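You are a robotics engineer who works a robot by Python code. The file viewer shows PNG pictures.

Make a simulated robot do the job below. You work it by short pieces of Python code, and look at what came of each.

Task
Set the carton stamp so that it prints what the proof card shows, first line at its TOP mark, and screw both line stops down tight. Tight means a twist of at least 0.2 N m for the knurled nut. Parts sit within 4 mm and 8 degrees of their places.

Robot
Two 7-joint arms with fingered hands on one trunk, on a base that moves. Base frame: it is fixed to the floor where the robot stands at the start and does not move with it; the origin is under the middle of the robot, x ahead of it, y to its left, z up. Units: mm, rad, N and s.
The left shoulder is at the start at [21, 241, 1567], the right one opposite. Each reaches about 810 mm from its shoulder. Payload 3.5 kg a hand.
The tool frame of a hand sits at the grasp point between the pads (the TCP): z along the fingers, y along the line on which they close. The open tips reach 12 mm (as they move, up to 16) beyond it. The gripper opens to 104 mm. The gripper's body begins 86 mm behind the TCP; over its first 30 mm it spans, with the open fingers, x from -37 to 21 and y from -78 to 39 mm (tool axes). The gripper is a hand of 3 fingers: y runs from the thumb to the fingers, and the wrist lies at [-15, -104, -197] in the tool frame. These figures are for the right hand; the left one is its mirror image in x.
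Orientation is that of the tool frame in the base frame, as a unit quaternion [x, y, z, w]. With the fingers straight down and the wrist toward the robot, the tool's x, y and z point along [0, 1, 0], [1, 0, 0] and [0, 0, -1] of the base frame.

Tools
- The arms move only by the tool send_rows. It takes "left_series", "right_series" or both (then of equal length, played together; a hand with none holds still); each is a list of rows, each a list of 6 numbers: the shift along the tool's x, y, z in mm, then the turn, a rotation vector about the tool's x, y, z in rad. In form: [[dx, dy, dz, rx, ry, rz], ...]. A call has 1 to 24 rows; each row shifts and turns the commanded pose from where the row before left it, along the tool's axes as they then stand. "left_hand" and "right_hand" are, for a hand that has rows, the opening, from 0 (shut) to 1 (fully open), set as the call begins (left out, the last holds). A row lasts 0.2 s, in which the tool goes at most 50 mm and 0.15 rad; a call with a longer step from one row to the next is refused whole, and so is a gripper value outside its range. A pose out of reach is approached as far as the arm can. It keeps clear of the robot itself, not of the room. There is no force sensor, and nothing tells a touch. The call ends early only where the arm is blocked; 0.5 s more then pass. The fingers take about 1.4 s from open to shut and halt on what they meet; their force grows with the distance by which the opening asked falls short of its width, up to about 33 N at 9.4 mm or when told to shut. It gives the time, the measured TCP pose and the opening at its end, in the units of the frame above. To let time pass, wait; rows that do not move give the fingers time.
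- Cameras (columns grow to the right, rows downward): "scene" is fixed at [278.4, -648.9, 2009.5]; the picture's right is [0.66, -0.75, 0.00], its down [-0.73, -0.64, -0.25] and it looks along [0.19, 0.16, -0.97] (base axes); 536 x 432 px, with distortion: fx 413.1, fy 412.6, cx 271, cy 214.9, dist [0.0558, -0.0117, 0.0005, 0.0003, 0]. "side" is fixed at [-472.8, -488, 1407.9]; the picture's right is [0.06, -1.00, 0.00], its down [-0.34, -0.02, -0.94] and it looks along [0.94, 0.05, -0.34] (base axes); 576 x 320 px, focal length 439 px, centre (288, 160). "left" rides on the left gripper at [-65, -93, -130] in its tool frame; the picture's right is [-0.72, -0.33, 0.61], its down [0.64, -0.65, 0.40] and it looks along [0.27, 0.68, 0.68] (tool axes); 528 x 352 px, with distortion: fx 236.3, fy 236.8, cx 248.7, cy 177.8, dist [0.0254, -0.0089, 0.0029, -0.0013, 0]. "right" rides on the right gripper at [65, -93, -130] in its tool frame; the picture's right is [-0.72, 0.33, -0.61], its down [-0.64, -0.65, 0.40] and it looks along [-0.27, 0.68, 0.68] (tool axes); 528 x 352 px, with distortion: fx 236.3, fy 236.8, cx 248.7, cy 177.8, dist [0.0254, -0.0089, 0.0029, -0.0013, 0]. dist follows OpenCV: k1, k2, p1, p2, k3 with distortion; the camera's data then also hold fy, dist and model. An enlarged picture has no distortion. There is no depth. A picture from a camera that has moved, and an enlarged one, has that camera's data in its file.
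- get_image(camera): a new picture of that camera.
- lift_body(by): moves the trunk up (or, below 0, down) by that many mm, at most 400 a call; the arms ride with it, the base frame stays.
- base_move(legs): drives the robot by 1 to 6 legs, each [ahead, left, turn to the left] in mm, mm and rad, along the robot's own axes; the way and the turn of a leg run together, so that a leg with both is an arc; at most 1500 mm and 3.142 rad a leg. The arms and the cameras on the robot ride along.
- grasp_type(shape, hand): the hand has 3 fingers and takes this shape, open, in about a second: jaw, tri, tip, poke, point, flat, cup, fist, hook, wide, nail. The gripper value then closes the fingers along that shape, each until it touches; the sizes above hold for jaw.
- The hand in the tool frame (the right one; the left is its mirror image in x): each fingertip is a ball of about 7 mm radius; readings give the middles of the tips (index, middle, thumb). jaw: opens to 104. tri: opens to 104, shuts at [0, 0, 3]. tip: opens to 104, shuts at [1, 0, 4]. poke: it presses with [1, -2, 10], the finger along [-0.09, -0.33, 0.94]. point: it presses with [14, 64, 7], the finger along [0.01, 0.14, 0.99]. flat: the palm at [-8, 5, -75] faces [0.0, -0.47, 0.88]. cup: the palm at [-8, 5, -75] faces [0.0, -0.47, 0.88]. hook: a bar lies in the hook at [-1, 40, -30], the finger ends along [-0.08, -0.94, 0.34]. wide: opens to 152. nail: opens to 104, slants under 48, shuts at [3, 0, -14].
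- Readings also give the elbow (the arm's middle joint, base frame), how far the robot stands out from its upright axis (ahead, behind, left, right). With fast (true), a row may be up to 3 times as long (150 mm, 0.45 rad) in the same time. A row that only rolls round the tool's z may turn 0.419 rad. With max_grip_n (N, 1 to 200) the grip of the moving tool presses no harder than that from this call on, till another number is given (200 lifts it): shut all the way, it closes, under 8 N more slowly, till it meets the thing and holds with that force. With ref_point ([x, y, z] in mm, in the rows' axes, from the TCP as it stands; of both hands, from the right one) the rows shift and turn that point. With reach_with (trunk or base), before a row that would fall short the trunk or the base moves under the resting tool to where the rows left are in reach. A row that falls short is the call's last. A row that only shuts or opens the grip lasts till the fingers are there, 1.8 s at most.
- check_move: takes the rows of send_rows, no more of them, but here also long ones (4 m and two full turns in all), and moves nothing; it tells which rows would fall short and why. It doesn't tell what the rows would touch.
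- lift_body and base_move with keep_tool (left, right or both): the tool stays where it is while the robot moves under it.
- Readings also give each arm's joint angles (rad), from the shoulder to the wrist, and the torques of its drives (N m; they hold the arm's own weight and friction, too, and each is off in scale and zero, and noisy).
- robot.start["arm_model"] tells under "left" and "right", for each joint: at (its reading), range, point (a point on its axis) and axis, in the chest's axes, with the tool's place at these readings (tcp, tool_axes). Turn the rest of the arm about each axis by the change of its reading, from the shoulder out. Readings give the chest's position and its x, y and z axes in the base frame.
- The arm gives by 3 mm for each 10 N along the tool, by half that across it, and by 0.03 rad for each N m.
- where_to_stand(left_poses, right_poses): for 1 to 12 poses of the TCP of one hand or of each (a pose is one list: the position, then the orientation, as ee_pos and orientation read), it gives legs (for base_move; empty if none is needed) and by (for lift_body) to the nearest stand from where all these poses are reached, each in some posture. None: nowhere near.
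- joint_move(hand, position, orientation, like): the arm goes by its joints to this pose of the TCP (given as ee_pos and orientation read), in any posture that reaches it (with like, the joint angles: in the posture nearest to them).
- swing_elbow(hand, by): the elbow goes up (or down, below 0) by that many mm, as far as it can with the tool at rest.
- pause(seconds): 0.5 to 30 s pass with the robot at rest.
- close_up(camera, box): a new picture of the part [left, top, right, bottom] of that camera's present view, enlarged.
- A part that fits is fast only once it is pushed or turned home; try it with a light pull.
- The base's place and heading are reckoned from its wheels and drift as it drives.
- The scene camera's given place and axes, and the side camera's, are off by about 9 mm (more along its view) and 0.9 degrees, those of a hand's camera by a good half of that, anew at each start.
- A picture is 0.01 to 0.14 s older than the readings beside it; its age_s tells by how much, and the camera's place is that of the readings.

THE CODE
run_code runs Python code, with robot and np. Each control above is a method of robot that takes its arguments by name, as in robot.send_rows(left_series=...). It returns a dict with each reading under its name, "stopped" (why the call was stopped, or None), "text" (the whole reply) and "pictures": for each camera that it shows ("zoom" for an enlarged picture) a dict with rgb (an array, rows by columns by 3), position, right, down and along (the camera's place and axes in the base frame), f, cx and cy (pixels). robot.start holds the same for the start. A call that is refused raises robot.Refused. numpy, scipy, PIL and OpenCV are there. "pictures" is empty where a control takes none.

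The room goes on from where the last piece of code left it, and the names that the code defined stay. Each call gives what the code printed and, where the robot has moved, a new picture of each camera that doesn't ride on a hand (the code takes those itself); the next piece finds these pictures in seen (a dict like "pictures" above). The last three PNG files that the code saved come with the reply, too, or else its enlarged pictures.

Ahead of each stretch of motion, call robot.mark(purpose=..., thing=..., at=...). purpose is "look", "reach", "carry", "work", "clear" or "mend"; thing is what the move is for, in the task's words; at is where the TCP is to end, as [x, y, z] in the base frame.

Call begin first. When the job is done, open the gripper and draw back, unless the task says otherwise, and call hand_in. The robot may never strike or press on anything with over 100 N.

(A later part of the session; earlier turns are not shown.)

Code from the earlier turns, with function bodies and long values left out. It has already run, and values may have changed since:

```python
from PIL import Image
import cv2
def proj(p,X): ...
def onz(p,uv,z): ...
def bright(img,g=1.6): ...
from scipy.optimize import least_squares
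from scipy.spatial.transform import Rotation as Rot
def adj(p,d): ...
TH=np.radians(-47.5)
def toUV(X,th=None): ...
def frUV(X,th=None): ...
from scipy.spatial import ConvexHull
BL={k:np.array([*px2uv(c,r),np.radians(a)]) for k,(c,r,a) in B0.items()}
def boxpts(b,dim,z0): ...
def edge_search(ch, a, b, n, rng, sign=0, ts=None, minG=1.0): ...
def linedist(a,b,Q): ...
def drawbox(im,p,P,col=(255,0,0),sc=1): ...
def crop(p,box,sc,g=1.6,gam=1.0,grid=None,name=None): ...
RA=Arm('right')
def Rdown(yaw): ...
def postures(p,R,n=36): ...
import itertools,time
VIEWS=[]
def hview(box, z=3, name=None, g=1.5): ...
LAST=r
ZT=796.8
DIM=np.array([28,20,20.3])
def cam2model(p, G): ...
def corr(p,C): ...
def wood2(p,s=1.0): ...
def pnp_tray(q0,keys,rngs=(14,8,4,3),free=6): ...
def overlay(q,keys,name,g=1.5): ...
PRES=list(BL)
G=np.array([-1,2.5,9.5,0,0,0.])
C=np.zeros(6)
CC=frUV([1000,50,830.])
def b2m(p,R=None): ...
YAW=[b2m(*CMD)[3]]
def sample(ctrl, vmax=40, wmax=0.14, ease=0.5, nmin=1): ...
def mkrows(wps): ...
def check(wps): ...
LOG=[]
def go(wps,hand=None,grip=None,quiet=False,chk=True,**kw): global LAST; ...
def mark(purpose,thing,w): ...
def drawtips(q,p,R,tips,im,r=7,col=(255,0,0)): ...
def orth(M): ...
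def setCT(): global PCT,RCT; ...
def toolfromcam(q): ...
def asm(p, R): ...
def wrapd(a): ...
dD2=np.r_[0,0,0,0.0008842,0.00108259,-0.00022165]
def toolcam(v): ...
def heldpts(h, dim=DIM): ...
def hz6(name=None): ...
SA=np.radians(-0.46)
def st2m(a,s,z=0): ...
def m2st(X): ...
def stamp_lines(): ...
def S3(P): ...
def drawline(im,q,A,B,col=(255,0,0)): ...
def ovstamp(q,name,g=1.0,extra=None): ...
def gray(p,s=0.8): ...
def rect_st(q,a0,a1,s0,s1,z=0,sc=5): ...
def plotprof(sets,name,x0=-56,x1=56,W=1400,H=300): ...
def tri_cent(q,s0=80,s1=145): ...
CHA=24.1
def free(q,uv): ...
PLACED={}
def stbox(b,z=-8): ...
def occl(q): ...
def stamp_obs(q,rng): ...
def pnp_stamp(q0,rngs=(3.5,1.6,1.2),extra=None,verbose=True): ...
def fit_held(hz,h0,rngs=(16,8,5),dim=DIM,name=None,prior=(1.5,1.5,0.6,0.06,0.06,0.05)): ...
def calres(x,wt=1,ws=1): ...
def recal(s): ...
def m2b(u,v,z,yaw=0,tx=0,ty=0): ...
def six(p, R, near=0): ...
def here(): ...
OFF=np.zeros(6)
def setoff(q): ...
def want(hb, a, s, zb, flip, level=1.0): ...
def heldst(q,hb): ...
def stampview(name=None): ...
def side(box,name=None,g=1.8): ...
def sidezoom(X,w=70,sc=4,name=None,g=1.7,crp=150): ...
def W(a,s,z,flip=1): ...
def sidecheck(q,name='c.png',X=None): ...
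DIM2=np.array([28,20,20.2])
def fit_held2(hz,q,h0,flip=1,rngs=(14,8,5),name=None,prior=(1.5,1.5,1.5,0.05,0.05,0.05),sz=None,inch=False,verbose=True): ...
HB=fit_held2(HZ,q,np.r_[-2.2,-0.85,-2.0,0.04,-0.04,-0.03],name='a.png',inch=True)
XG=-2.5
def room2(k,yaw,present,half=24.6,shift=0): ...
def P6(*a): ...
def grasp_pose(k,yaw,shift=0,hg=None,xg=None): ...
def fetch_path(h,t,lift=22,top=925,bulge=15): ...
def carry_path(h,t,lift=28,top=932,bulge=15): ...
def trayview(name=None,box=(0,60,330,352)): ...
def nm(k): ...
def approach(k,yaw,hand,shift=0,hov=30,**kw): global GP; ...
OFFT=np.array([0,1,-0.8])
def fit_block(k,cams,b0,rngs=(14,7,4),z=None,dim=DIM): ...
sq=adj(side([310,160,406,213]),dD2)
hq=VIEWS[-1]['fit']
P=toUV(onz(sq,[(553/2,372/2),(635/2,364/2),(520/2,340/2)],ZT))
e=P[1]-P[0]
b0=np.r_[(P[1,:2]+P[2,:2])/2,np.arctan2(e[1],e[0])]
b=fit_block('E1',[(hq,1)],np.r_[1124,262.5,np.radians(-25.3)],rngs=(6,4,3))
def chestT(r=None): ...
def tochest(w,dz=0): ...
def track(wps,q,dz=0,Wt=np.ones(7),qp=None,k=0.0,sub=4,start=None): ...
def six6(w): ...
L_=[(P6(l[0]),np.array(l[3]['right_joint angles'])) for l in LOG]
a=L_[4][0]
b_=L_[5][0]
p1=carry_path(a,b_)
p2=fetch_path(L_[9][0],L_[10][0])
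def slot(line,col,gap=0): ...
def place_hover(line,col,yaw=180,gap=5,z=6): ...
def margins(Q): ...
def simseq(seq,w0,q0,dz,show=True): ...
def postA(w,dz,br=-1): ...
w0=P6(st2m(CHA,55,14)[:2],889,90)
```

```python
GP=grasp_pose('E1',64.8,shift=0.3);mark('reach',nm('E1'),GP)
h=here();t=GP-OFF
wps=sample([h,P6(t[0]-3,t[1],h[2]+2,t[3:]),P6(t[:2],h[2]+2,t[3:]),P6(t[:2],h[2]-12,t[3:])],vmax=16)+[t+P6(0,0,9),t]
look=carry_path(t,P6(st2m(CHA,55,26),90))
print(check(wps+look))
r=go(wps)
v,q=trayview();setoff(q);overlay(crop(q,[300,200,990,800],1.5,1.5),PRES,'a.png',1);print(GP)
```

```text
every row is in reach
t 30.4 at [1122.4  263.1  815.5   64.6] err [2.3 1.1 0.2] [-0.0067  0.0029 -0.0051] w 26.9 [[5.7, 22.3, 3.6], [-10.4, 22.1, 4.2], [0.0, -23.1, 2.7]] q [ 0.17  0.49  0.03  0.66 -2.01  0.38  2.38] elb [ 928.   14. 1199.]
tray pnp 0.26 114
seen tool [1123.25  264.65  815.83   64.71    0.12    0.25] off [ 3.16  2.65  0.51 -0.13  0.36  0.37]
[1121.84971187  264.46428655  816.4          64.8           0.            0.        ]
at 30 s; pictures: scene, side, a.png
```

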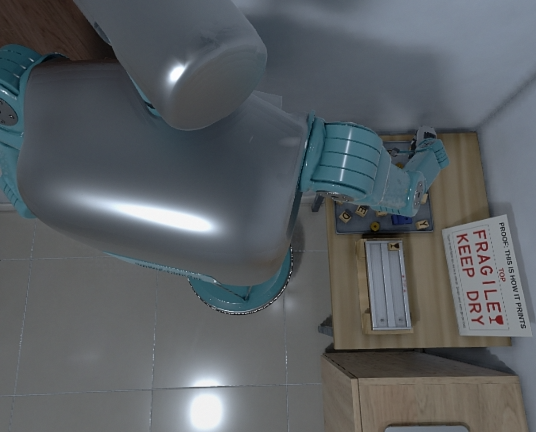

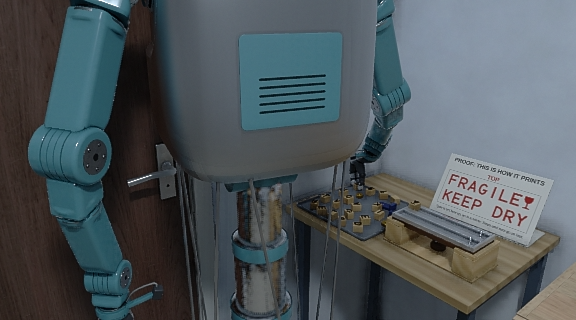

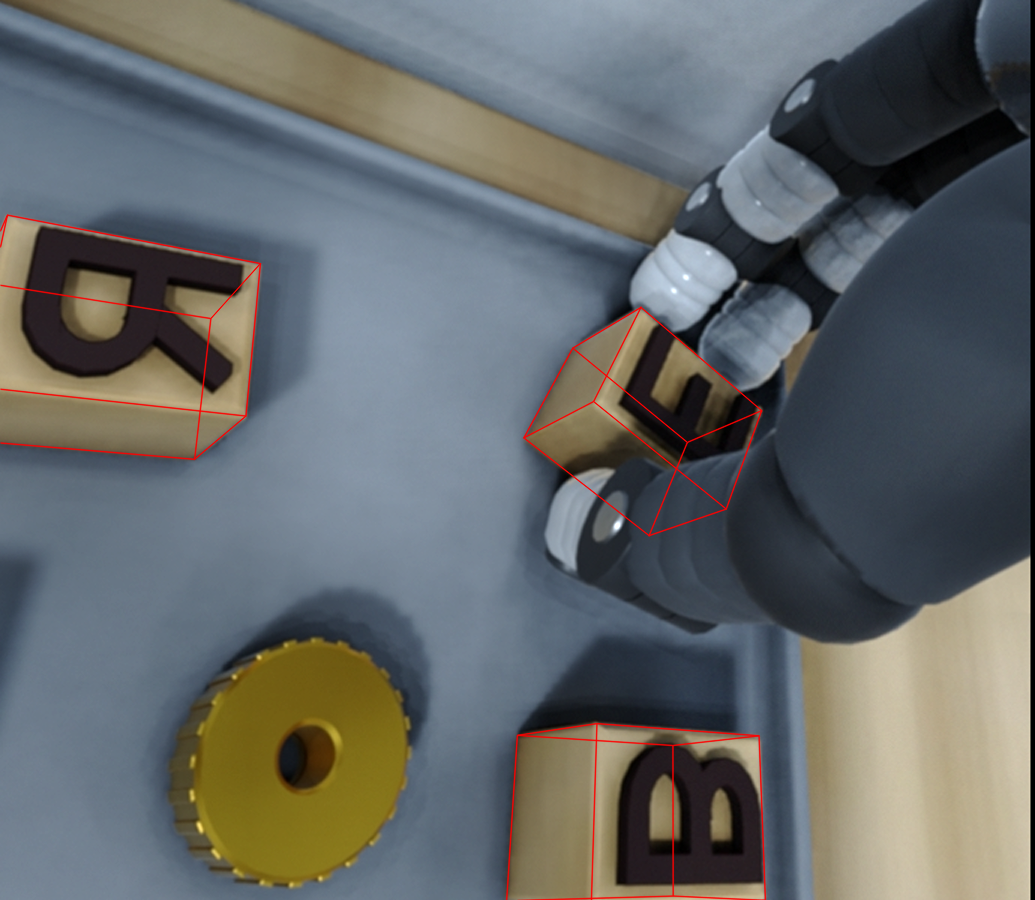

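```python
def fit_held2(hz,q,h0,flip=1,rngs=(14,8,5),name=None,prior=(1.5,1.5,1.5,0.05,0.05,0.05),sz=None,inch=False,verbose=True,dim=None):
    dim=HD if dim is None else dim
    tq=toolcam(hz);ch=wood2(tq,1.5);g=np.log(gray(tq,1.5)+8)*60;h=np.array(h0,float);h0=h.copy();pr=np.array(prior)
    pt,Rt=toolfromcam(q)
    if sz is None: sz=sidezoom(pt+Rt@(h[:3]+[0,0,10]),crp=100,sc=4,g=1.0)
    chs=wood2(sz,2.0)
    ED=[(0,3,np.linspace(.1,.85,12),'sil'),(4,0,np.linspace(.72,.9,3),'sil'),(6,5,np.linspace(.65,.92,6),'sil'),(5,4,np.linspace(.82,.94,3),'sil'),(3,7,np.linspace(.35 if inch else .12,.5,5),'lum')]
    if not inch: ED.append((3,2,np.linspace(.04,.14,3),'sil'))
    if flip==1: ES=[(0,3,np.linspace(.4 if inch else .15,.9,8)),(3,7,np.linspace(.1,.85,8))]
    elif flip==0.5: ES=[(2,3,np.linspace(.15,.6,6)),(2,6,np.linspace(.1,.4,4)),(0,4,np.linspace(.4 if inch else .1,.8,6))]+([] if inch else [(0,3,np.linspace(.1,.9,8))])
    else: ES=[(2,1,np.linspace(.3,.9,8)),(1,5,np.linspace(.1,.5,6))]
    for rng in rngs:
        P=heldpts(h,dim);uv=proj(tq,P);cen=uv.mean(0);ob=[];os_=[]
        for i,j,ts,kind in ED:
            d=uv[j]-uv[i];sg=np.sign(np.dot([d[1],-d[0]],(uv[i]+uv[j])/2-cen))
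            Q=edge_search(ch,uv[i],uv[j],0,rng,-sg,ts,minG=1.2) if kind=='sil' else edge_search(g,uv[i],uv[j],0,min(rng,9),0,ts,minG=1.0)
            if len(Q): ob.append((i,j,Q))
        us=proj(sz,pt+P@Rt.T);cen=us.mean(0)
        for i,j,ts in ES:
            d=us[j]-us[i];sg=np.sign(np.dot([d[1],-d[0]],(us[i]+us[j])/2-cen))
            Q=edge_search(chs,us[i],us[j],0,rng*1.8,-sg,ts,minG=0.9)
            if len(Q): os_.append((i,j,Q))
        def f(x):
            P=heldpts(x,dim);uv=proj(tq,P);us=proj(sz,pt+P@Rt.T)
            return np.concatenate([linedist(uv[i],uv[j],Q) for i,j,Q in ob]+[0.6*linedist(us[i],us[j],Q) for i,j,Q in os_]+[(x-h0)/pr*0.8])
        s=least_squares(f,h,loss='soft_l1',f_scale=1.0,x_scale=pr);h=s.x
    if name:
        im=bright(tq['rgb'],1.5).copy();drawbox(im,tq,heldpts(h,dim))
        for i,j,Q in ob:
            for p in Q: cv2.circle(im,tuple(p.round().astype(int)),2,(0,255,0),-1)
        im2=bright(sz['rgb'],1.7).copy();drawbox(im2,sz,pt+heldpts(h,dim)@Rt.T)
        for i,j,Q in os_:
            for p in Q: cv2.circle(im2,tuple(p.round().astype(int)),2,(0,255,0),-1)
        Hh=min(im.shape[0],im2.shape[0]);Image.fromarray(np.hstack([im[:Hh,40:560],im2[:Hh]])).save(name)
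    if verbose: print('held',h[:3].round(2),'rot deg',np.degrees(h[3:]).round(1),'med',np.median(np.abs(s.fun[:-6])).round(2),'n',sum(len(o[2]) for o in ob),sum(len(o[2]) for o in os_))
    return h
def want(hb,a,s,zb,flip,level=1.0):
    Rb=Rdown(np.radians(180*flip)+SA+TH);w=hb[3:]*np.array([level,level,1]);Rt=Rb@Rot.from_rotvec(w).as_matrix().T
    cb=heldpts(hb,HD)[:4].mean(0)
    return six(S3([a,s,zb])-Rt@cb,Rt,YAW[0])
def heldst(q,hb):
    pt,Rt=toolfromcam(q);P=m2st(toUV(pt+heldpts(hb,HD)@Rt.T));c=P[:4].mean(0);t=P[4:].mean(0)
    e=(P[2]+P[3]-P[0]-P[1])/2;yaw=(np.degrees(np.arctan2(-e[1],e[0]))+45)%90-45
    tips=m2st(toUV(pt+np.array(LAST['right_fingertips'])@Rt.T))
    print('block bottom (a,s,z)',c.round(2),'top',t.round(2),'yaw',yaw.round(1),'tips',tips.round(1).tolist());return c,t,yaw
def close_on(k,q,grip=10):
    global HB
    pt,Rt=toolfromcam(q);c=Rt.T@(frUV([*BL[k][:2],ZT+DIM2[2]])-pt)
    r=go([here()],hand=0,grip=grip,chk=False);t=np.array(r['right_fingertips'])
    HB=np.r_[c[0],(t[:2,1].mean()+t[2,1])/2+0.3,c[2],0,0,0];PRES.remove(k);print('expected in hand',HB.round(1))
HD=np.array([20,28,20.2])
close_on('E1',q)
tp=place_hover(1,2,90,gap=27.6,z=10)
mark('carry',nm('E1'),tp-P6(0,0,16))
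r=go(carry_path(here(),tp-P6(OFFT),bulge=5))
v,q=stampview('a.png');VIEWS.append(v);setoff(q);HZ=hz6();HB=fit_held2(HZ,q,HB,0.5,name='b.png');heldst(q,HB)
```

```text
t 31.7 at [1122.4  262.9  815.5   64.6] err [2.3 0.9 0.2] [-0.0067  0.0029 -0.0051] w 15.7 [[6.4, 14.0, 3.7], [-10.7, 15.2, 4.7], [0.5, -14.7, 2.3]] q [ 0.17  0.49  0.03  0.66 -2.01  0.38  2.38] elb [ 928.   14. 1199.]
expected in hand [-1.3  0.3 -1.2  0.   0.   0. ]
t 34.8 at [1006.2  -93.8  907.    89.3] err [-1.3 -0.   2.3] [ 0.0024 -0.0055 -0.0042] w 15.6 [[6.4, 14.0, 3.7], [-10.7, 15.2, 4.7], [-0.4, -16.9, 2.8]] q [-0.98  0.26  0.73  1.49 -1.39  0.87  1.43] elb [ 803. -264. 1284.]
stamp pnp: n 64 pts 1 med 0.92 pt res [0.3 0.1]
seen tool [1007.6   -93.78  905.02   89.03    0.63   -0.23] off [ 0.16  0.02  0.32 -0.51  0.63 -0.23]
held [-2.   -1.29 -2.75] rot deg [ 0.7  2.  -0.4] med 0.33 n 22 19
block bottom (a,s,z) [23.13 60.75 12.31] top [23.75 60.28 32.49] yaw -0.1 tips [[15.5, 45.0, 25.8], [32.6, 44.0, 24.9], [22.0, 75.9, 27.1]]
at 35 s; pictures: scene, side, a.png, b.png
```

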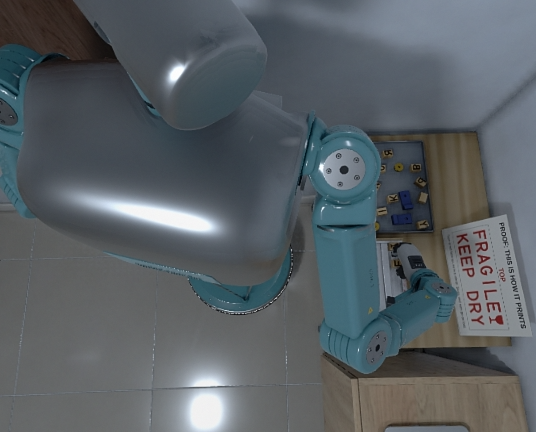

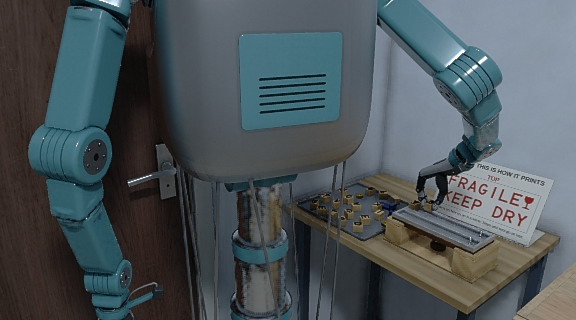

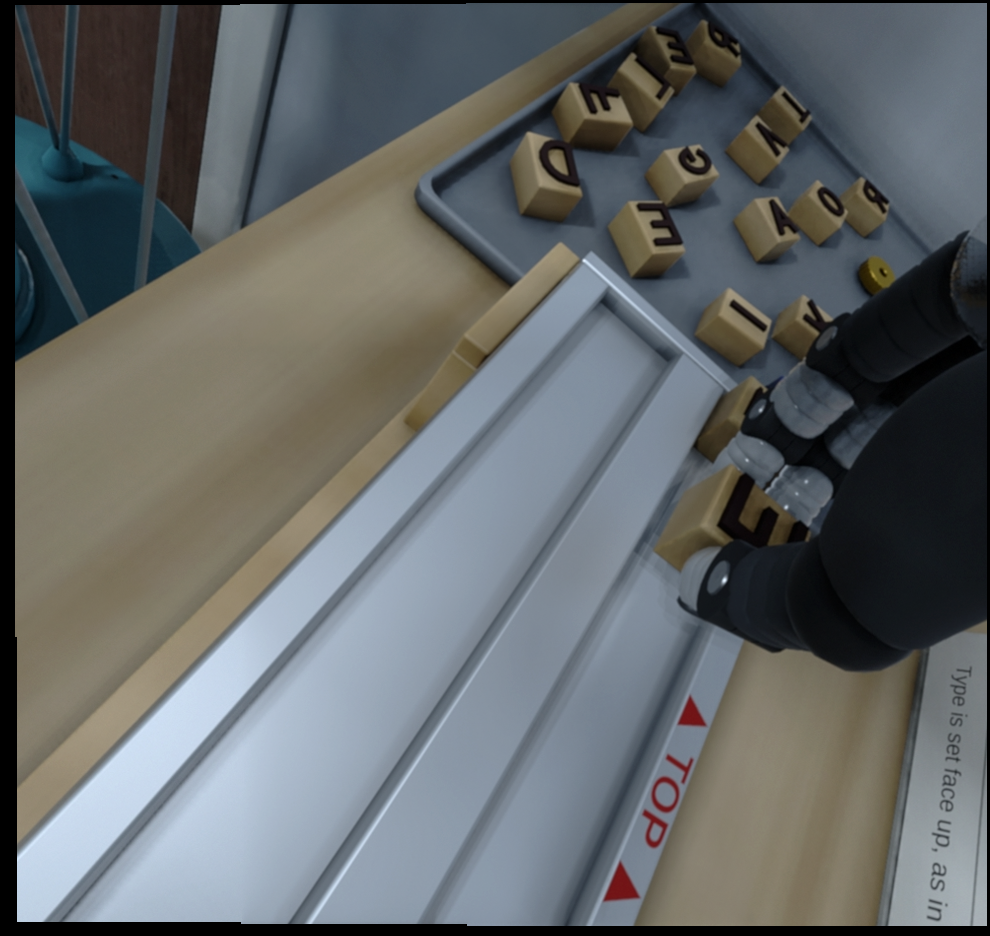

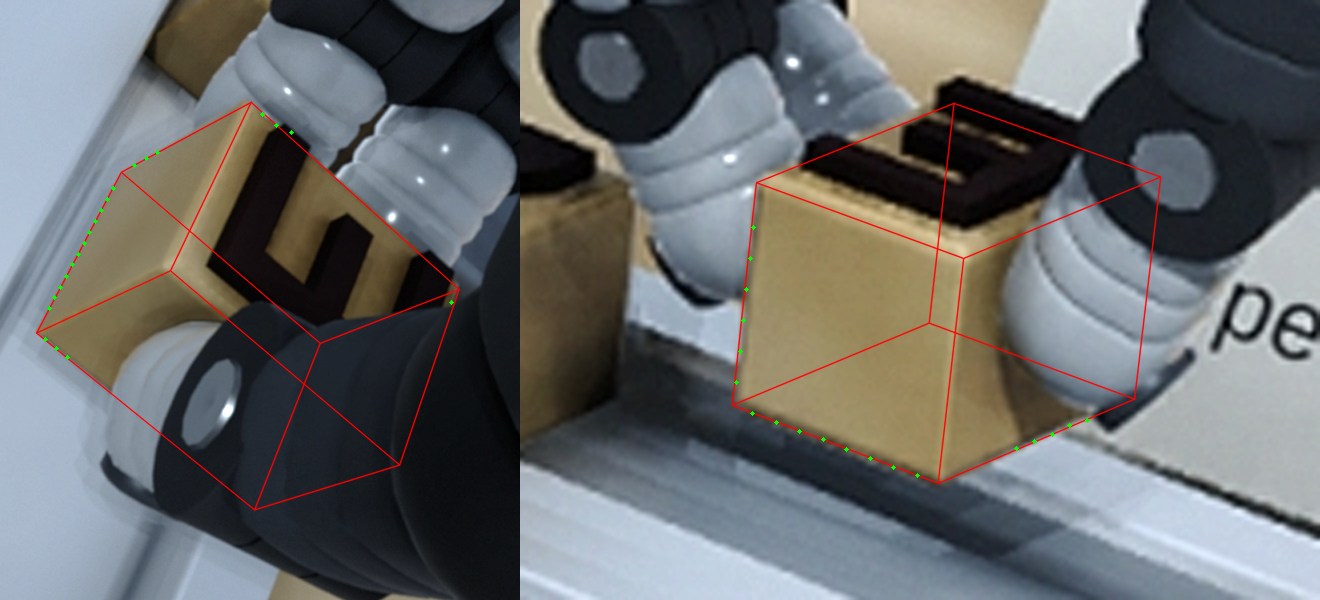

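```python
qt,obs,m,n,bias=pnp_tray(q,['D','F','G','E3','I','A','O','R2','K','V'],(7,4,3));print(m,n,six(*toolfromcam(qt),90).round(2),six(*toolfromcam(q),90).round(2))
sets=[]
for qq in (q,qt):
    cs=[]
    for s0,s1 in ((20,35),(75,85),(105,115)):
        y=rect_st(qq,-56,56,s0,s1,sc=10).astype(float).mean(2).mean(1);cs.append((np.arange(56,-56,-0.1)[:len(y)],y))
    sets.append(cs)
plotprof(sets,'a.png')
Image.fromarray(bright(rect_st(qt,-56,56,-12,150,sc=7),1.3)).save('b.png')
print(tri_cent(qt),tri_cent(q))
```

```text
0.20594947197681865 326 [1007.44  -94.16  906.46   89.37   -0.11   -0.07] [1007.6   -93.78  905.02   89.03    0.63   -0.23]
[(np.float64(44.81), np.float64(110.39), np.float64(23.36)), (np.float64(45.84), np.float64(103.33), np.float64(13.51)), (np.float64(45.49), np.float64(117.63), np.float64(20.0)), (np.float64(43.3), np.float64(91.89), np.float64(31.48)), (np.float64(43.21), np.float64(130.19), np.float64(31.19))] [(np.float64(45.41), np.float64(103.74), np.float64(13.3)), (np.float64(44.35), np.float64(110.75), np.float64(22.94)), (np.float64(45.04), np.float64(117.92), np.float64(19.95)), (np.float64(42.76), np.float64(130.41), np.float64(31.26)), (np.float64(42.8), np.float64(92.42), np.float64(31.1))]
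at 35 s; pictures: a.png, b.png
```

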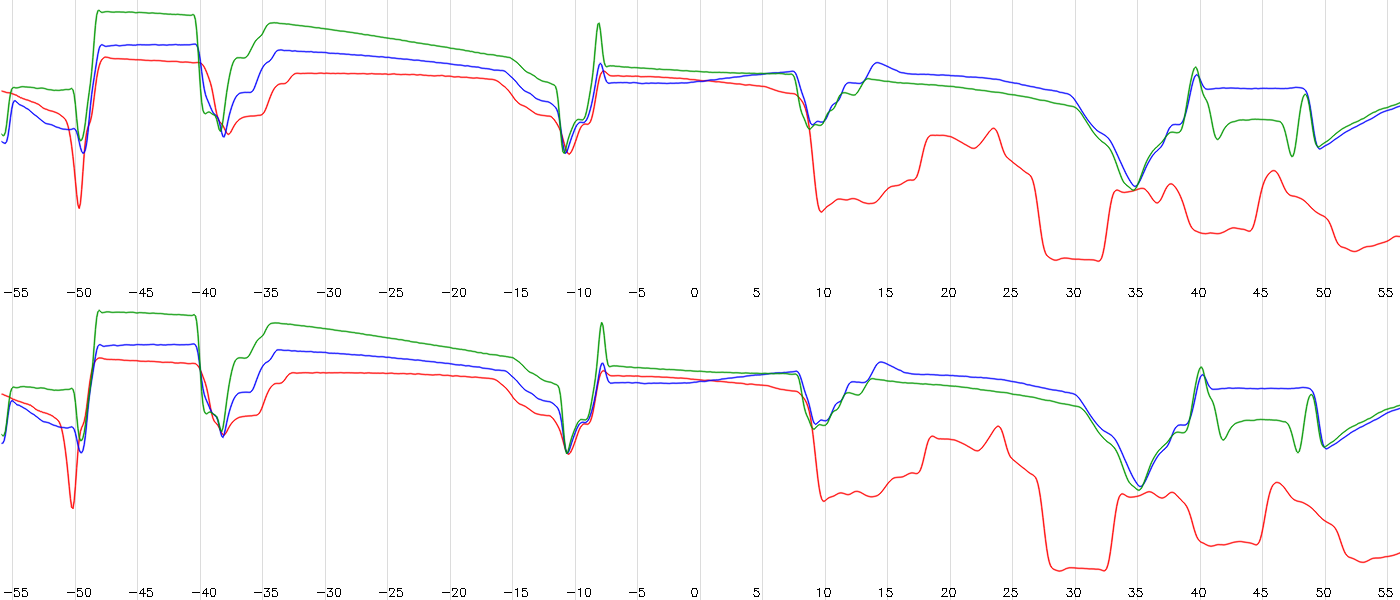

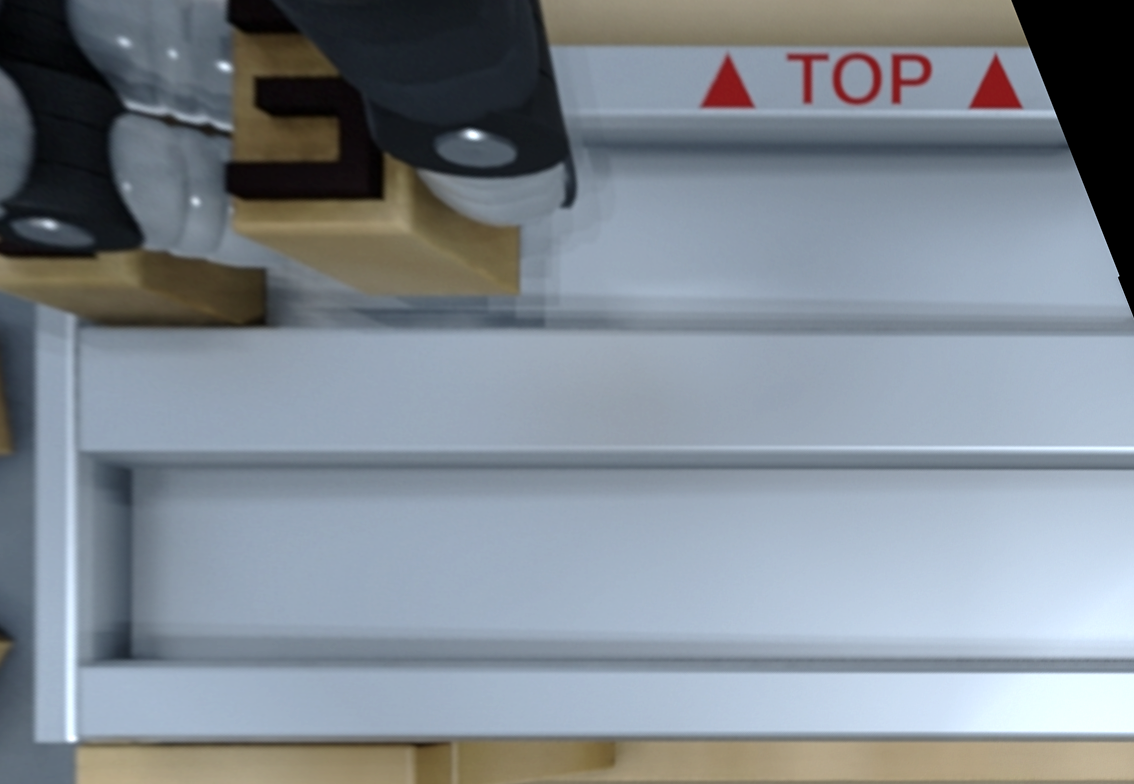

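```python
q=adj(qt,np.r_[frUV([-0.3,-0.5,-0.3]),0,0,0]);VIEWS[-1]['fit']=q;setoff(q)
HB=fit_held2(HZ,q,HB,0.5);heldst(q,HB)
def W(a,s,z,flip=1,level=0.8): return want(HB,a,s,z,flip,level)-OFF
r=go([W(CHA,59,7,.5),W(CHA,58.5,2.5,.5)])
def trayst(keys=None):
    v=hview([0,40,330,352],3);qt,obs,m,n,bias=pnp_tray(cam2model(corr(v,C),G),[k for k in PRES if k in ['D','F','G','E3','I','A','O','R2','K','V']],(9,5,3));print('tray',m,n)
    return v,adj(qt,np.r_[frUV([-0.3,-0.5,-0.3]),0,0,0])
v,q=trayst();setoff(q);HZ=hz6();HB=fit_held2(HZ,q,HB,0.5,name='a.png');c,t,yw=heldst(q,HB)
```

```text
seen tool [1007.14  -94.66  906.16   89.37   -0.11   -0.07] off [-0.29 -0.87  1.46 -0.17 -0.11 -0.07]
held [-2.31 -0.53 -1.76] rot deg [ 1.2  1.8 -0.2] med 0.45 n 21 19
block bottom (a,s,z) [23.01 60.8  12.43] top [23.63 60.43 32.62] yaw 0.0 tips [[15.0, 45.9, 27.2], [32.1, 44.7, 26.2], [21.7, 76.8, 28.0]]
t 35.6 at [1008.   -91.4  895.7   89.3] err [-0.   0.3  0.9] [-0.0038  0.0007 -0.0043] w 15.6 [[6.4, 14.0, 3.7], [-10.7, 15.2, 4.7], [-0.4, -16.9, 2.8]] q [-0.95  0.25  0.72  1.46 -1.39  0.86  1.38] elb [ 801. -255. 1279.]
tray 0.21939103245503558 325
seen tool [1008.84  -92.22  895.42   89.37   -0.53   -1.27] off [ 0.75 -0.46  0.68 -0.17  0.3   0.13]
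held [-2.04 -0.63 -2.02] rot deg [ 1.1  1.1 -0. ] med 0.3 n 24 18
block bottom (a,s,z) [25.06 58.28  1.98] top [24.99 58.09 22.18] yaw -0.2 tips [[16.7, 43.4, 16.4], [33.8, 42.2, 15.8], [23.4, 74.3, 17.2]]
at 36 s; pictures: scene, side, a.png
```

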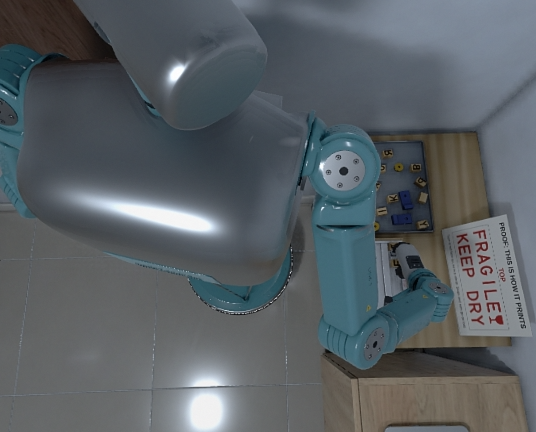

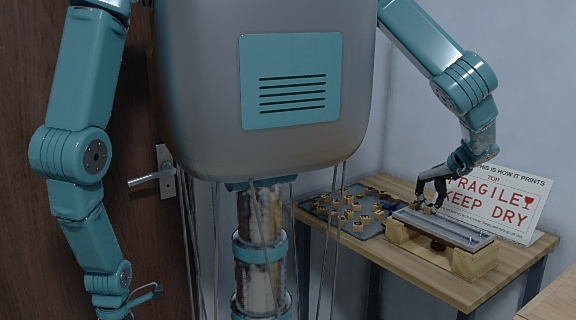

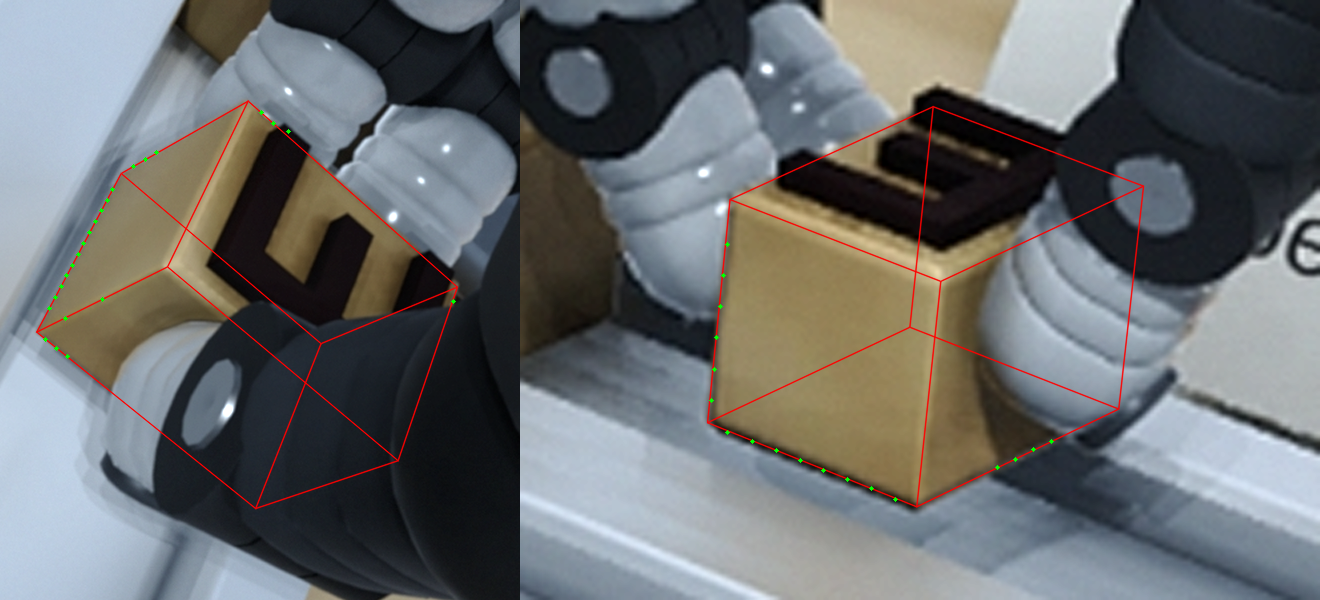

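```python
r=go([W(CHA+0.1,58.3,0.5,.5),W(CHA+0.1,58.3,-3,.5),W(CHA+0.1,58.3,-6.8,.5)])
v,q=trayst();setoff(q);HZ=hz6();Hr=fit_held2(HZ,q,HB,0.5,name='a.png',inch=True);c,t,yw=heldst(q,Hr)
assert c[2]<-4.5 and abs(c[0]-CHA)<1
mark('clear',nm('E1'),here()+P6(0,0,22))
r=go([here()],hand=0.25,chk=False)
PLACED['E1']=np.array([CHA,c[1],0.])
def thin(w,k): return w[::-1][::k][::-1]
def cyc_check(k,yp,line,col,yl=180,gap=5,fb=15,cb=15,top=925,w0=None,pre=[]):
    gp=grasp_pose(k,yp);p1=fetch_path(here() if w0 is None else w0,gp+P6(0,0,30),bulge=fb,top=top);ph_=place_hover(line,col,yl,gap);p2=carry_path(gp,ph_,bulge=cb)
    w=pre+thin(p1,3)+[gp]+thin(p2,3)+[ph_-P6(0,0,12)]
    return robot.check_move(right_series=mkrows(w))['text'].split('\n')[0][:230],len(thin(p1,3))
for fb in (15,60,-20): print(fb,cyc_check('L',7.6,1,3,gap=35,fb=fb))
print(cyc_check('L',187.6,1,3,0,gap=35));print(cyc_check('L',187.6,1,3,360,gap=35))
```

```text
t 36.5 at [1007.8  -92.1  887.3   89.3] err [ 0.4 -0.2  1.3] [ 0.0016 -0.0014 -0.0069] w 15.6 [[6.4, 14.0, 3.7], [-10.4, 13.3, 3.3], [0.8, -15.8, 2.5]] q [-0.92  0.25  0.72  1.4  -1.37  0.88  1.34] elb [ 805. -255. 1269.]
tray 0.22991358764773587 305
seen tool [1008.01  -92.76  886.44   89.37   -1.11   -0.8 ] off [ 0.65 -0.87  0.47 -0.32  0.03  0.19]
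held [ 2.25 -2.38 -5.6 ] rot deg [ -4.9 -14.3  -2.5] med 0.83 n 24 6
block bottom (a,s,z) [25.05 58.28 -2.73] top [19.83 60.46 16.67] yaw 3.0 tips [[15.9, 43.9, 7.6], [32.7, 44.6, 8.2], [21.4, 73.7, 8.3]]
Traceback (most recent call last):
  File "code52", line 3, in <module>
    assert c[2]<-4.5 and abs(c[0]-CHA)<1
           ^^^^^^^^^^^^^^^^^^^^^^^^^^^^^
AssertionError
at 37 s; pictures: scene, side, a.png
```

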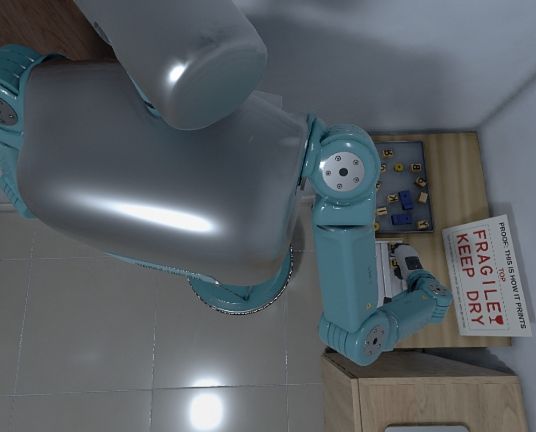

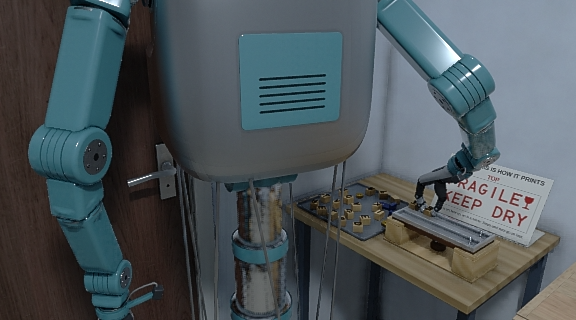

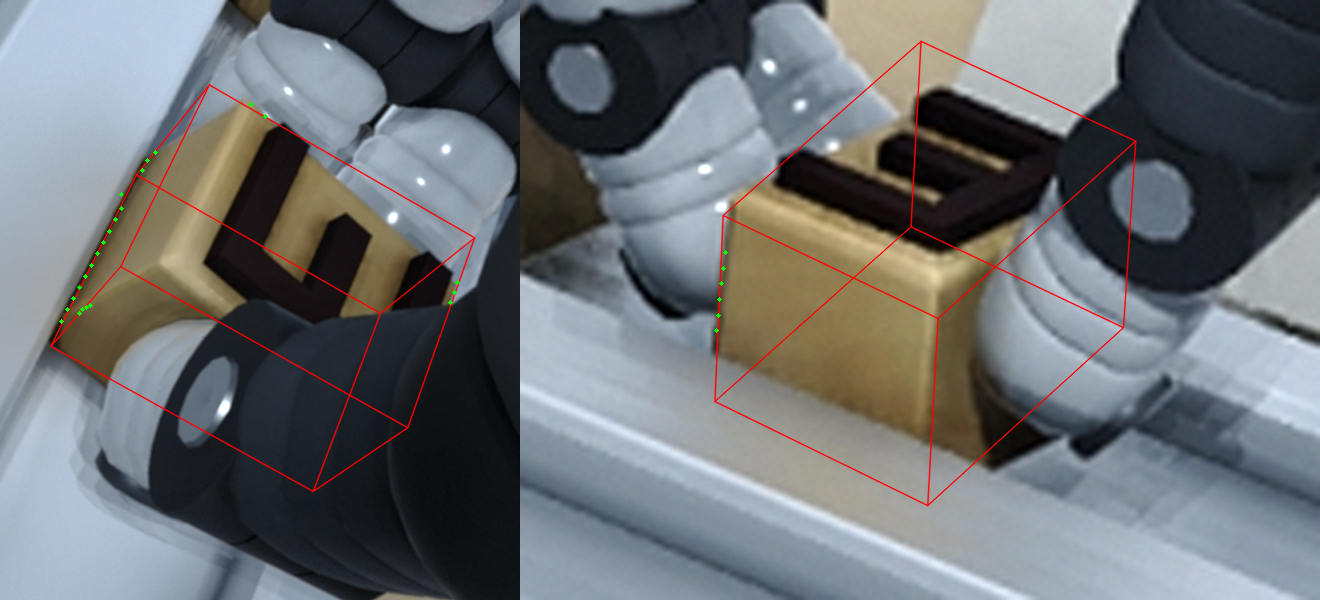

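```python
c,t,yw=heldst(q,HB)
mark('clear',nm('E1'),here()+P6(0,0,22))
r=go([here()],hand=0.25,chk=False)
PLACED['E1']=np.array([CHA,c[1],0.])
sidezoom(S3([CHA,45,5]),crp=160,sc=3,name='a.png')
def thin(w,k): return w[::-1][::k][::-1]
def cyc_check(k,yp,line,col,yl=180,gap=5,fb=15,cb=15,top=925,w0=None,pre=[]):
    gp=grasp_pose(k,yp);p1=fetch_path(here() if w0 is None else w0,gp+P6(0,0,30),bulge=fb,top=top);ph_=place_hover(line,col,yl,gap);p2=carry_path(gp,ph_,bulge=cb)
    w=pre+thin(p1,3)+[gp]+thin(p2,3)+[ph_-P6(0,0,12)]
    return robot.check_move(right_series=mkrows(w))['text'].split('\n')[0][:230],len(thin(p1,3))
for fb in (15,60,-20): print(fb,cyc_check('L',7.6,1,3,gap=35,fb=fb))
print(cyc_check('L',187.6,1,3,0,gap=35));print(cyc_check('L',187.6,1,3,360,gap=35))
```

```text
block bottom (a,s,z) [24.08 58.63 -7.02] top [24.18 58.65 13.18] yaw -0.2 tips [[15.9, 43.9, 7.6], [32.7, 44.6, 8.2], [21.4, 73.7, 8.3]]
t 38.0 at [1006.4  -91.3  887.8   89.3] err [-1.   0.6  1.8] [ 0.0016 -0.0014 -0.0077] w 24.7 [[5.5, 18.6, 3.5], [-10.7, 18.2, 2.1], [0.4, -20.4, 2.9]] q [-0.92  0.25  0.72  1.4  -1.36  0.88  1.34] elb [ 805. -252. 1269.]
15 ('right hand would fall short: row 4, 5, 6, 7, 8, 9, 10, 11, 12, 13, 14 (row 4: joint 2, 3 at its end (1 is at the shoulder); short by 88.0 mm and 0.401 rad; another posture of the arm reaches the last pose; with reach_with the robo', 4)
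60 ('right hand would fall short: row 4, 5, 6, 7, 8, 9, 10, 11, 12, 13, 14 (row 4: joint 2, 3 at its end (1 is at the shoulder); short by 79.0 mm and 0.332 rad; another posture of the arm reaches the last pose; with reach_with the robo', 4)
-20 ('right hand would fall short: row 3, 4, 5, 6, 7, 8, 9, 10, 11, 12, 13, 14 (row 3: joint 2, 3 at its end (1 is at the shoulder); short by 11.0 mm and 0.052 rad; another posture of the arm reaches the last pose; with reach_with the r', 4)
("right hand would fall short: row 15, 16 (row 15: the arm would meet the robot's body; short by 34.0 mm and 0.384 rad; another posture of the arm reaches the last pose; with reach_with the robot looks for a place from which the row", 5)
('right hand would fall short: row 13, 14, 15 (row 13: joint 5 at its end (1 is at the shoulder); short by 20.0 mm and 0.175 rad; another posture of the arm reaches the last pose; with reach_with the robot looks for a place from whi', 5)
at 38 s; pictures: scene, side, a.png
```

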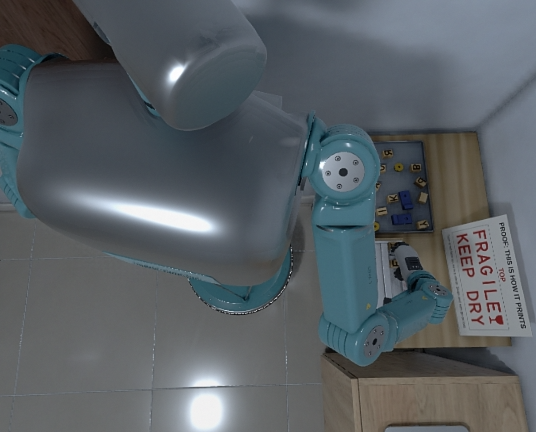

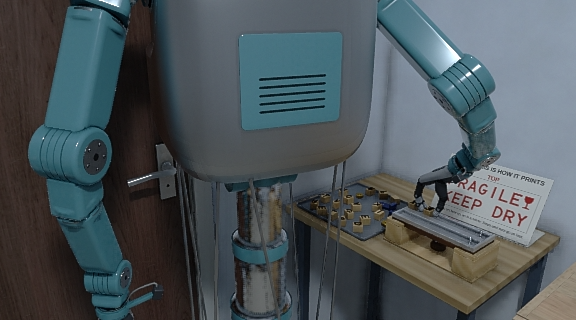

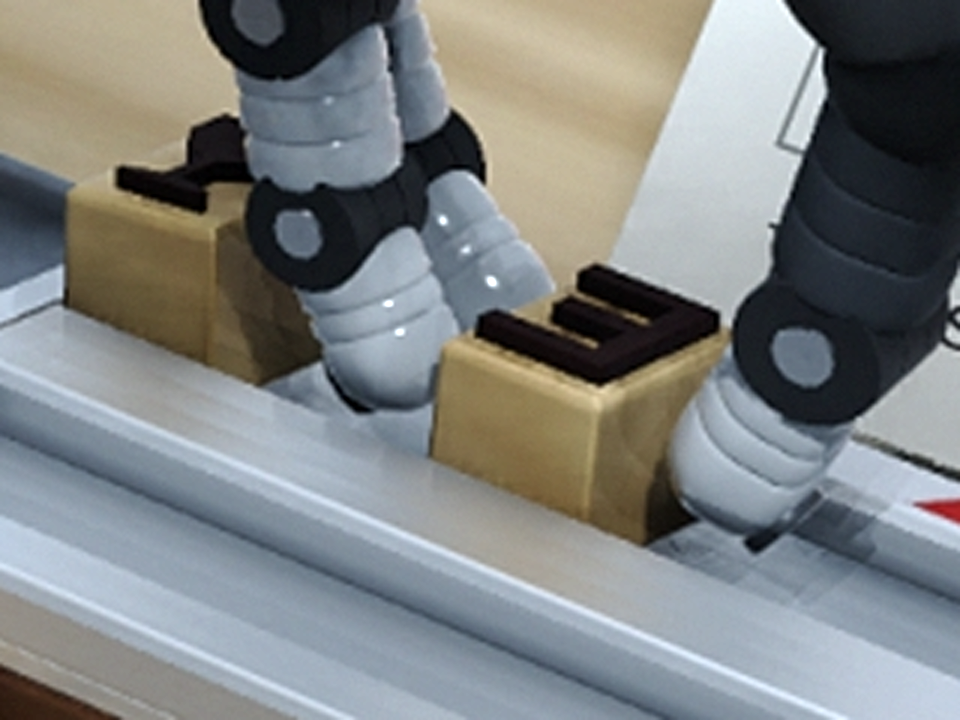

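```python
def fkfast(q):
    R=np.eye(3);t=np.zeros(3);P=np.empty((7,3));A=np.empty((7,3));d=q-RA.q0;sn=np.sin(d);cs=1-np.cos(d)
    for i in range(7):
        P[i]=R@RA.P[i]+t;A[i]=R@RA.A[i];Ri=I3+sn[i]*KX[i]+cs[i]*KX2[i];t=t+R@(RA.P[i]-Ri@RA.P[i]);R=R@Ri
    return R@RA.t+t,R@RA.R,P,A
I3=np.eye(3);KX=[np.array([[0,-a[2],a[1]],[a[2],0,-a[0]],[-a[1],a[0],0]]) for a in RA.A];KX2=[k@k for k in KX]
def posesC(W_,dz=0):
    c,Rc=chestT();Rg=Rot.from_rotvec(G[3:]).as_matrix()
    p=CC+G[:3]+(frUV(W_[:,:3])-CC)@Rg.T
    y=np.radians(W_[:,3])+TH+G[5];cs,sn=np.cos(y),np.sin(y);z=0*y
    Rd=np.stack([np.stack([-sn,cs,z],1),np.stack([cs,sn,z],1),np.stack([z,z,z-1],1)],1)
    R=Rd@Rot.from_rotvec(np.c_[np.radians(W_[:,4:6]),z]).as_matrix()
    return (p-c-[0,0,dz])@Rc,Rc.T@R
def trk(start,wps,q,dz=0,sub=2):
    W_=np.array([start]+list(wps));t=np.arange(0,len(wps)*sub+1)/sub
    W_=np.stack([np.interp(t,np.arange(len(W_)),W_[:,i]) for i in range(6)],1)[1:]
    ps,Rs=posesC(W_,dz);q=np.array(q,float);Q=[];E=[];Wr=[];er=0
    for p,Rt in zip(ps,Rs):
        for it in range(2):
            t_,R,P,A=fkfast(q);M=Rt@R.T
            e=np.array([(p[0]-t_[0])/300,(p[1]-t_[1])/300,(p[2]-t_[2])/300,(M[2,1]-M[1,2])/2,(M[0,2]-M[2,0])/2,(M[1,0]-M[0,1])/2])
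            D=t_-P;J=np.empty((6,7));J[0]=(A[:,1]*D[:,2]-A[:,2]*D[:,1])/300;J[1]=(A[:,2]*D[:,0]-A[:,0]*D[:,2])/300;J[2]=(A[:,0]*D[:,1]-A[:,1]*D[:,0])/300;J[3:]=A.T
            q=q+J.T@np.linalg.solve(J@J.T+1e-4*np.eye(6),e)
        er=max(er,np.abs(e).max());Q.append(q);E.append(P[3]);Wr.append(P[5])
    return np.array(Q)[sub-1::sub],np.array(E),np.array(Wr),er
def tors(P,r):
    dd=(((P[:,0]/125)**4+(P[:,1]/180)**4)**.25-1)*140;return np.where(P[:,2]<-400,np.hypot(P[:,0],P[:,1])-150,dd)-r
def qual(q0,Q,E,Wr,er):
    m=np.minimum(Q-RA.lim[:,0],RA.lim[:,1]-Q);m[:,3]=np.minimum(m[:,3],Q[:,3]-0.1)
    cl=min(tors(E,55).min(),tors(Wr,50).min(),tors((E+Wr)/2,50).min())
    dq=np.abs(np.diff(np.r_[[q0],Q],axis=0)).max()
    return m.min(),cl,dq,er
def sampleF(ctrl,vmax=38,wmax=0.146):
    ctrl=np.array(ctrl);n=len(ctrl)-1;ss=np.linspace(0,1,121)
    from scipy.special import comb
    Bm=lambda s:np.stack([comb(n,i)*s**i*(1-s)**(n-i) for i in range(n+1)],1)
    P=Bm(ss)@ctrl;D=np.diff(P,axis=0)
    d=np.maximum(np.linalg.norm(D[:,:3],axis=1)/vmax,np.radians(np.linalg.norm(D[:,3:],axis=1))*1.02/wmax)
    L=np.r_[0,np.cumsum(d)];k=int(np.ceil(L[-1]));return list(Bm(np.interp(L[-1]*np.arange(1,k+1)/k,L,ss))@ctrl)
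def var_path(kind,h,t,x,lift=None):
    # x: du,dv,dz,f1,f2,f3,tx,ty
    du,dv,dz,f1,f2,f3,tx,ty=x
    if kind=='fetch':
        a=h+P6(0,0,8);b=h+P6(0,0,lift or 22);dy=t[3]-b[3];top=max(925,b[2]+10)
        c=[b,P6(b[0]+du*.3,b[1]+5,top+12+dz*.5,b[3]+dy*f1,b[4:]*0.5),P6(0.5*(b[0]+t[0])+du,0.4*b[1]+0.6*t[1]+dv,top+dz,b[3]+dy*f2,tx,ty),P6(t[0]+du*.25,t[1],t[2]+50+dz*.3,b[3]+dy*f3,tx*.3,ty*.3),t]
    else:
        a=h+P6(0,0,9);b=h+P6(0,0,lift or 28);dy=t[3]-b[3];top=max(932,t[2]+30)
        c=[b,P6(b[0]+du*.3,b[1],top-15+dz*.3,b[3]+dy*f1,tx*.3,ty*.3),P6(0.5*(b[0]+t[0])+du,0.6*b[1]+0.4*t[1]+dv,top+8+dz,b[3]+dy*f2,tx,ty),P6(t[0]+du*.1,t[1]-2,top+18+dz*.3,b[3]+dy*f3,t[4:]*0.5),t]
    return [a,b]+sampleF(c)
rng_=np.random.default_rng(0)
def randx(s=1):
    f=np.sort(np.clip([0.2,0.5,0.85]+rng_.normal(size=3)*[0.15,0.25,0.12]*np.array(s),0,1))
    return np.r_[15+s*rng_.uniform(-45,75),s*rng_.uniform(-50,40),s*rng_.uniform(0,40),f,s*rng_.uniform(-55,55),s*rng_.uniform(-35,35)]
def cost1(m,cl,dq,er,n,x): return 6*max(0,0.35-m)+max(0,45-cl)/25+3*max(0,dq-0.2)+50*max(0,er-0.01)+0.02*n+0.004*(abs(x[6])+abs(x[7]))+0.002*abs(x[0]-15)
def search(kind,h,t,q0,tail,N=60,dz=0,keep=4,lift=None):
    out=[]
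    for i in range(N):
        x=randx(0 if i==0 else (0.5 if i<N/3 else 1));p=var_path(kind,h,t,x,lift);Q,E,Wr,er=trk(h,p+tail,q0,dz);ql=qual(q0,Q,E,Wr,er)
        out.append((cost1(*ql,len(p),x),ql,x,p,Q))
    out.sort(key=lambda o:o[0]);return out[:keep]
def plan(k,yp,line,col,yl=180,gap=5,shift=0,N=70,dz=0,show=3,h=None,q0=None,gp=None,ph_=None):
    gp=grasp_pose(k,yp,shift) if gp is None else gp;ph_=place_hover(line,col,yl,gap) if ph_ is None else ph_
    h=here() if h is None else h;q0=np.array(LAST['right_joint angles']) if q0 is None else q0;res=[]
    for f in search('fetch',h,gp+P6(0,0,30)-P6(OFFT),q0,[gp],N,dz,3):
        for c in search('carry',gp,ph_,f[4][-1],[ph_-P6(0,0,12)],N//2,dz,2): res.append((f[0]+c[0],f,c))
    res.sort(key=lambda o:o[0])
    for tot,f,c in res[:show]: print(round(tot,2),'F',np.round(f[1],2),len(f[3]),f[2].round(1),f[4][-1].round(1),'\n     C',np.round(c[1],2),len(c[3]),c[2].round(1),c[4][-1].round(1))
    return res
def chk2(res):
    for tot,f,c in res:
        w=thin(f[3],2)+[f[3][-1]-P6(0,0,30)];w2=thin(c[3],int(np.ceil(len(c[3])/(23-len(w)))))
        t=robot.check_move(right_series=mkrows(w+w2+[c[3][-1]-P6(0,0,12)]))['text'].split('\n')[0]
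        print('  check',t[:160],len(w))
        if t.startswith('every'): return f,c
t0_=time.time();res=plan('L',7.6,1,3,gap=33,shift=-1.2,N=120);print(time.time()-t0_);PL=chk2(res)
```

```text
16.99 F [ -0.01 -89.52   0.32   0.02] 15 [ 60.3  -5.4  33.8   0.1   0.3   0.8 -54.6  11.6] [-0.3 -0.4  0.4  1.5 -1.  -0.7  1.3] 
     C [ -0.01 -89.83   0.17   0.  ] 24 [23.7 -2.9  5.   0.4  0.6  0.9 -4.5 19.6] [-0.7  1.2 -0.6  1.2 -0.7  0.9  0.2]
16.99 F [ -0.01 -89.52   0.32   0.02] 15 [ 60.3  -5.4  33.8   0.1   0.3   0.8 -54.6  11.6] [-0.3 -0.4  0.4  1.5 -1.  -0.7  1.3] 
     C [ -0.01 -89.83   0.17   0.  ] 24 [42.4 -3.9 11.1  0.2  0.9  1.  -6.2  8.9] [-0.7  1.2 -0.6  1.2 -0.7  0.9  0.2]
26.37 F [  -0.47 -158.74    0.33    0.01] 14 [ 76.7 -43.2   0.4   0.3   0.7   1.  -22.8  -6.9] [ 0.3 -0.8  1.5  1.5 -3.3  0.2  2.8] 
     C [ -0.63 -91.89   0.28   0.01] 25 [ 76.3  30.7  30.7   0.    0.1   0.8  42.5 -13.8] [-0.5  0.3  0.9  1.2 -2.4  1.9  0.2]
4.147891283035278
  check right hand would fall short: row 6 (row 6: the arm would meet the robot's body; short by 45.0 mm and 0.227 rad; another posture of the arm reaches the last pose 9
  check right hand would fall short: row 6 (row 6: the arm would meet the robot's body; short by 45.0 mm and 0.227 rad; another posture of the arm reaches the last pose 9
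  check every row is in reach 8
at 38 s; pictures: scene, side
```

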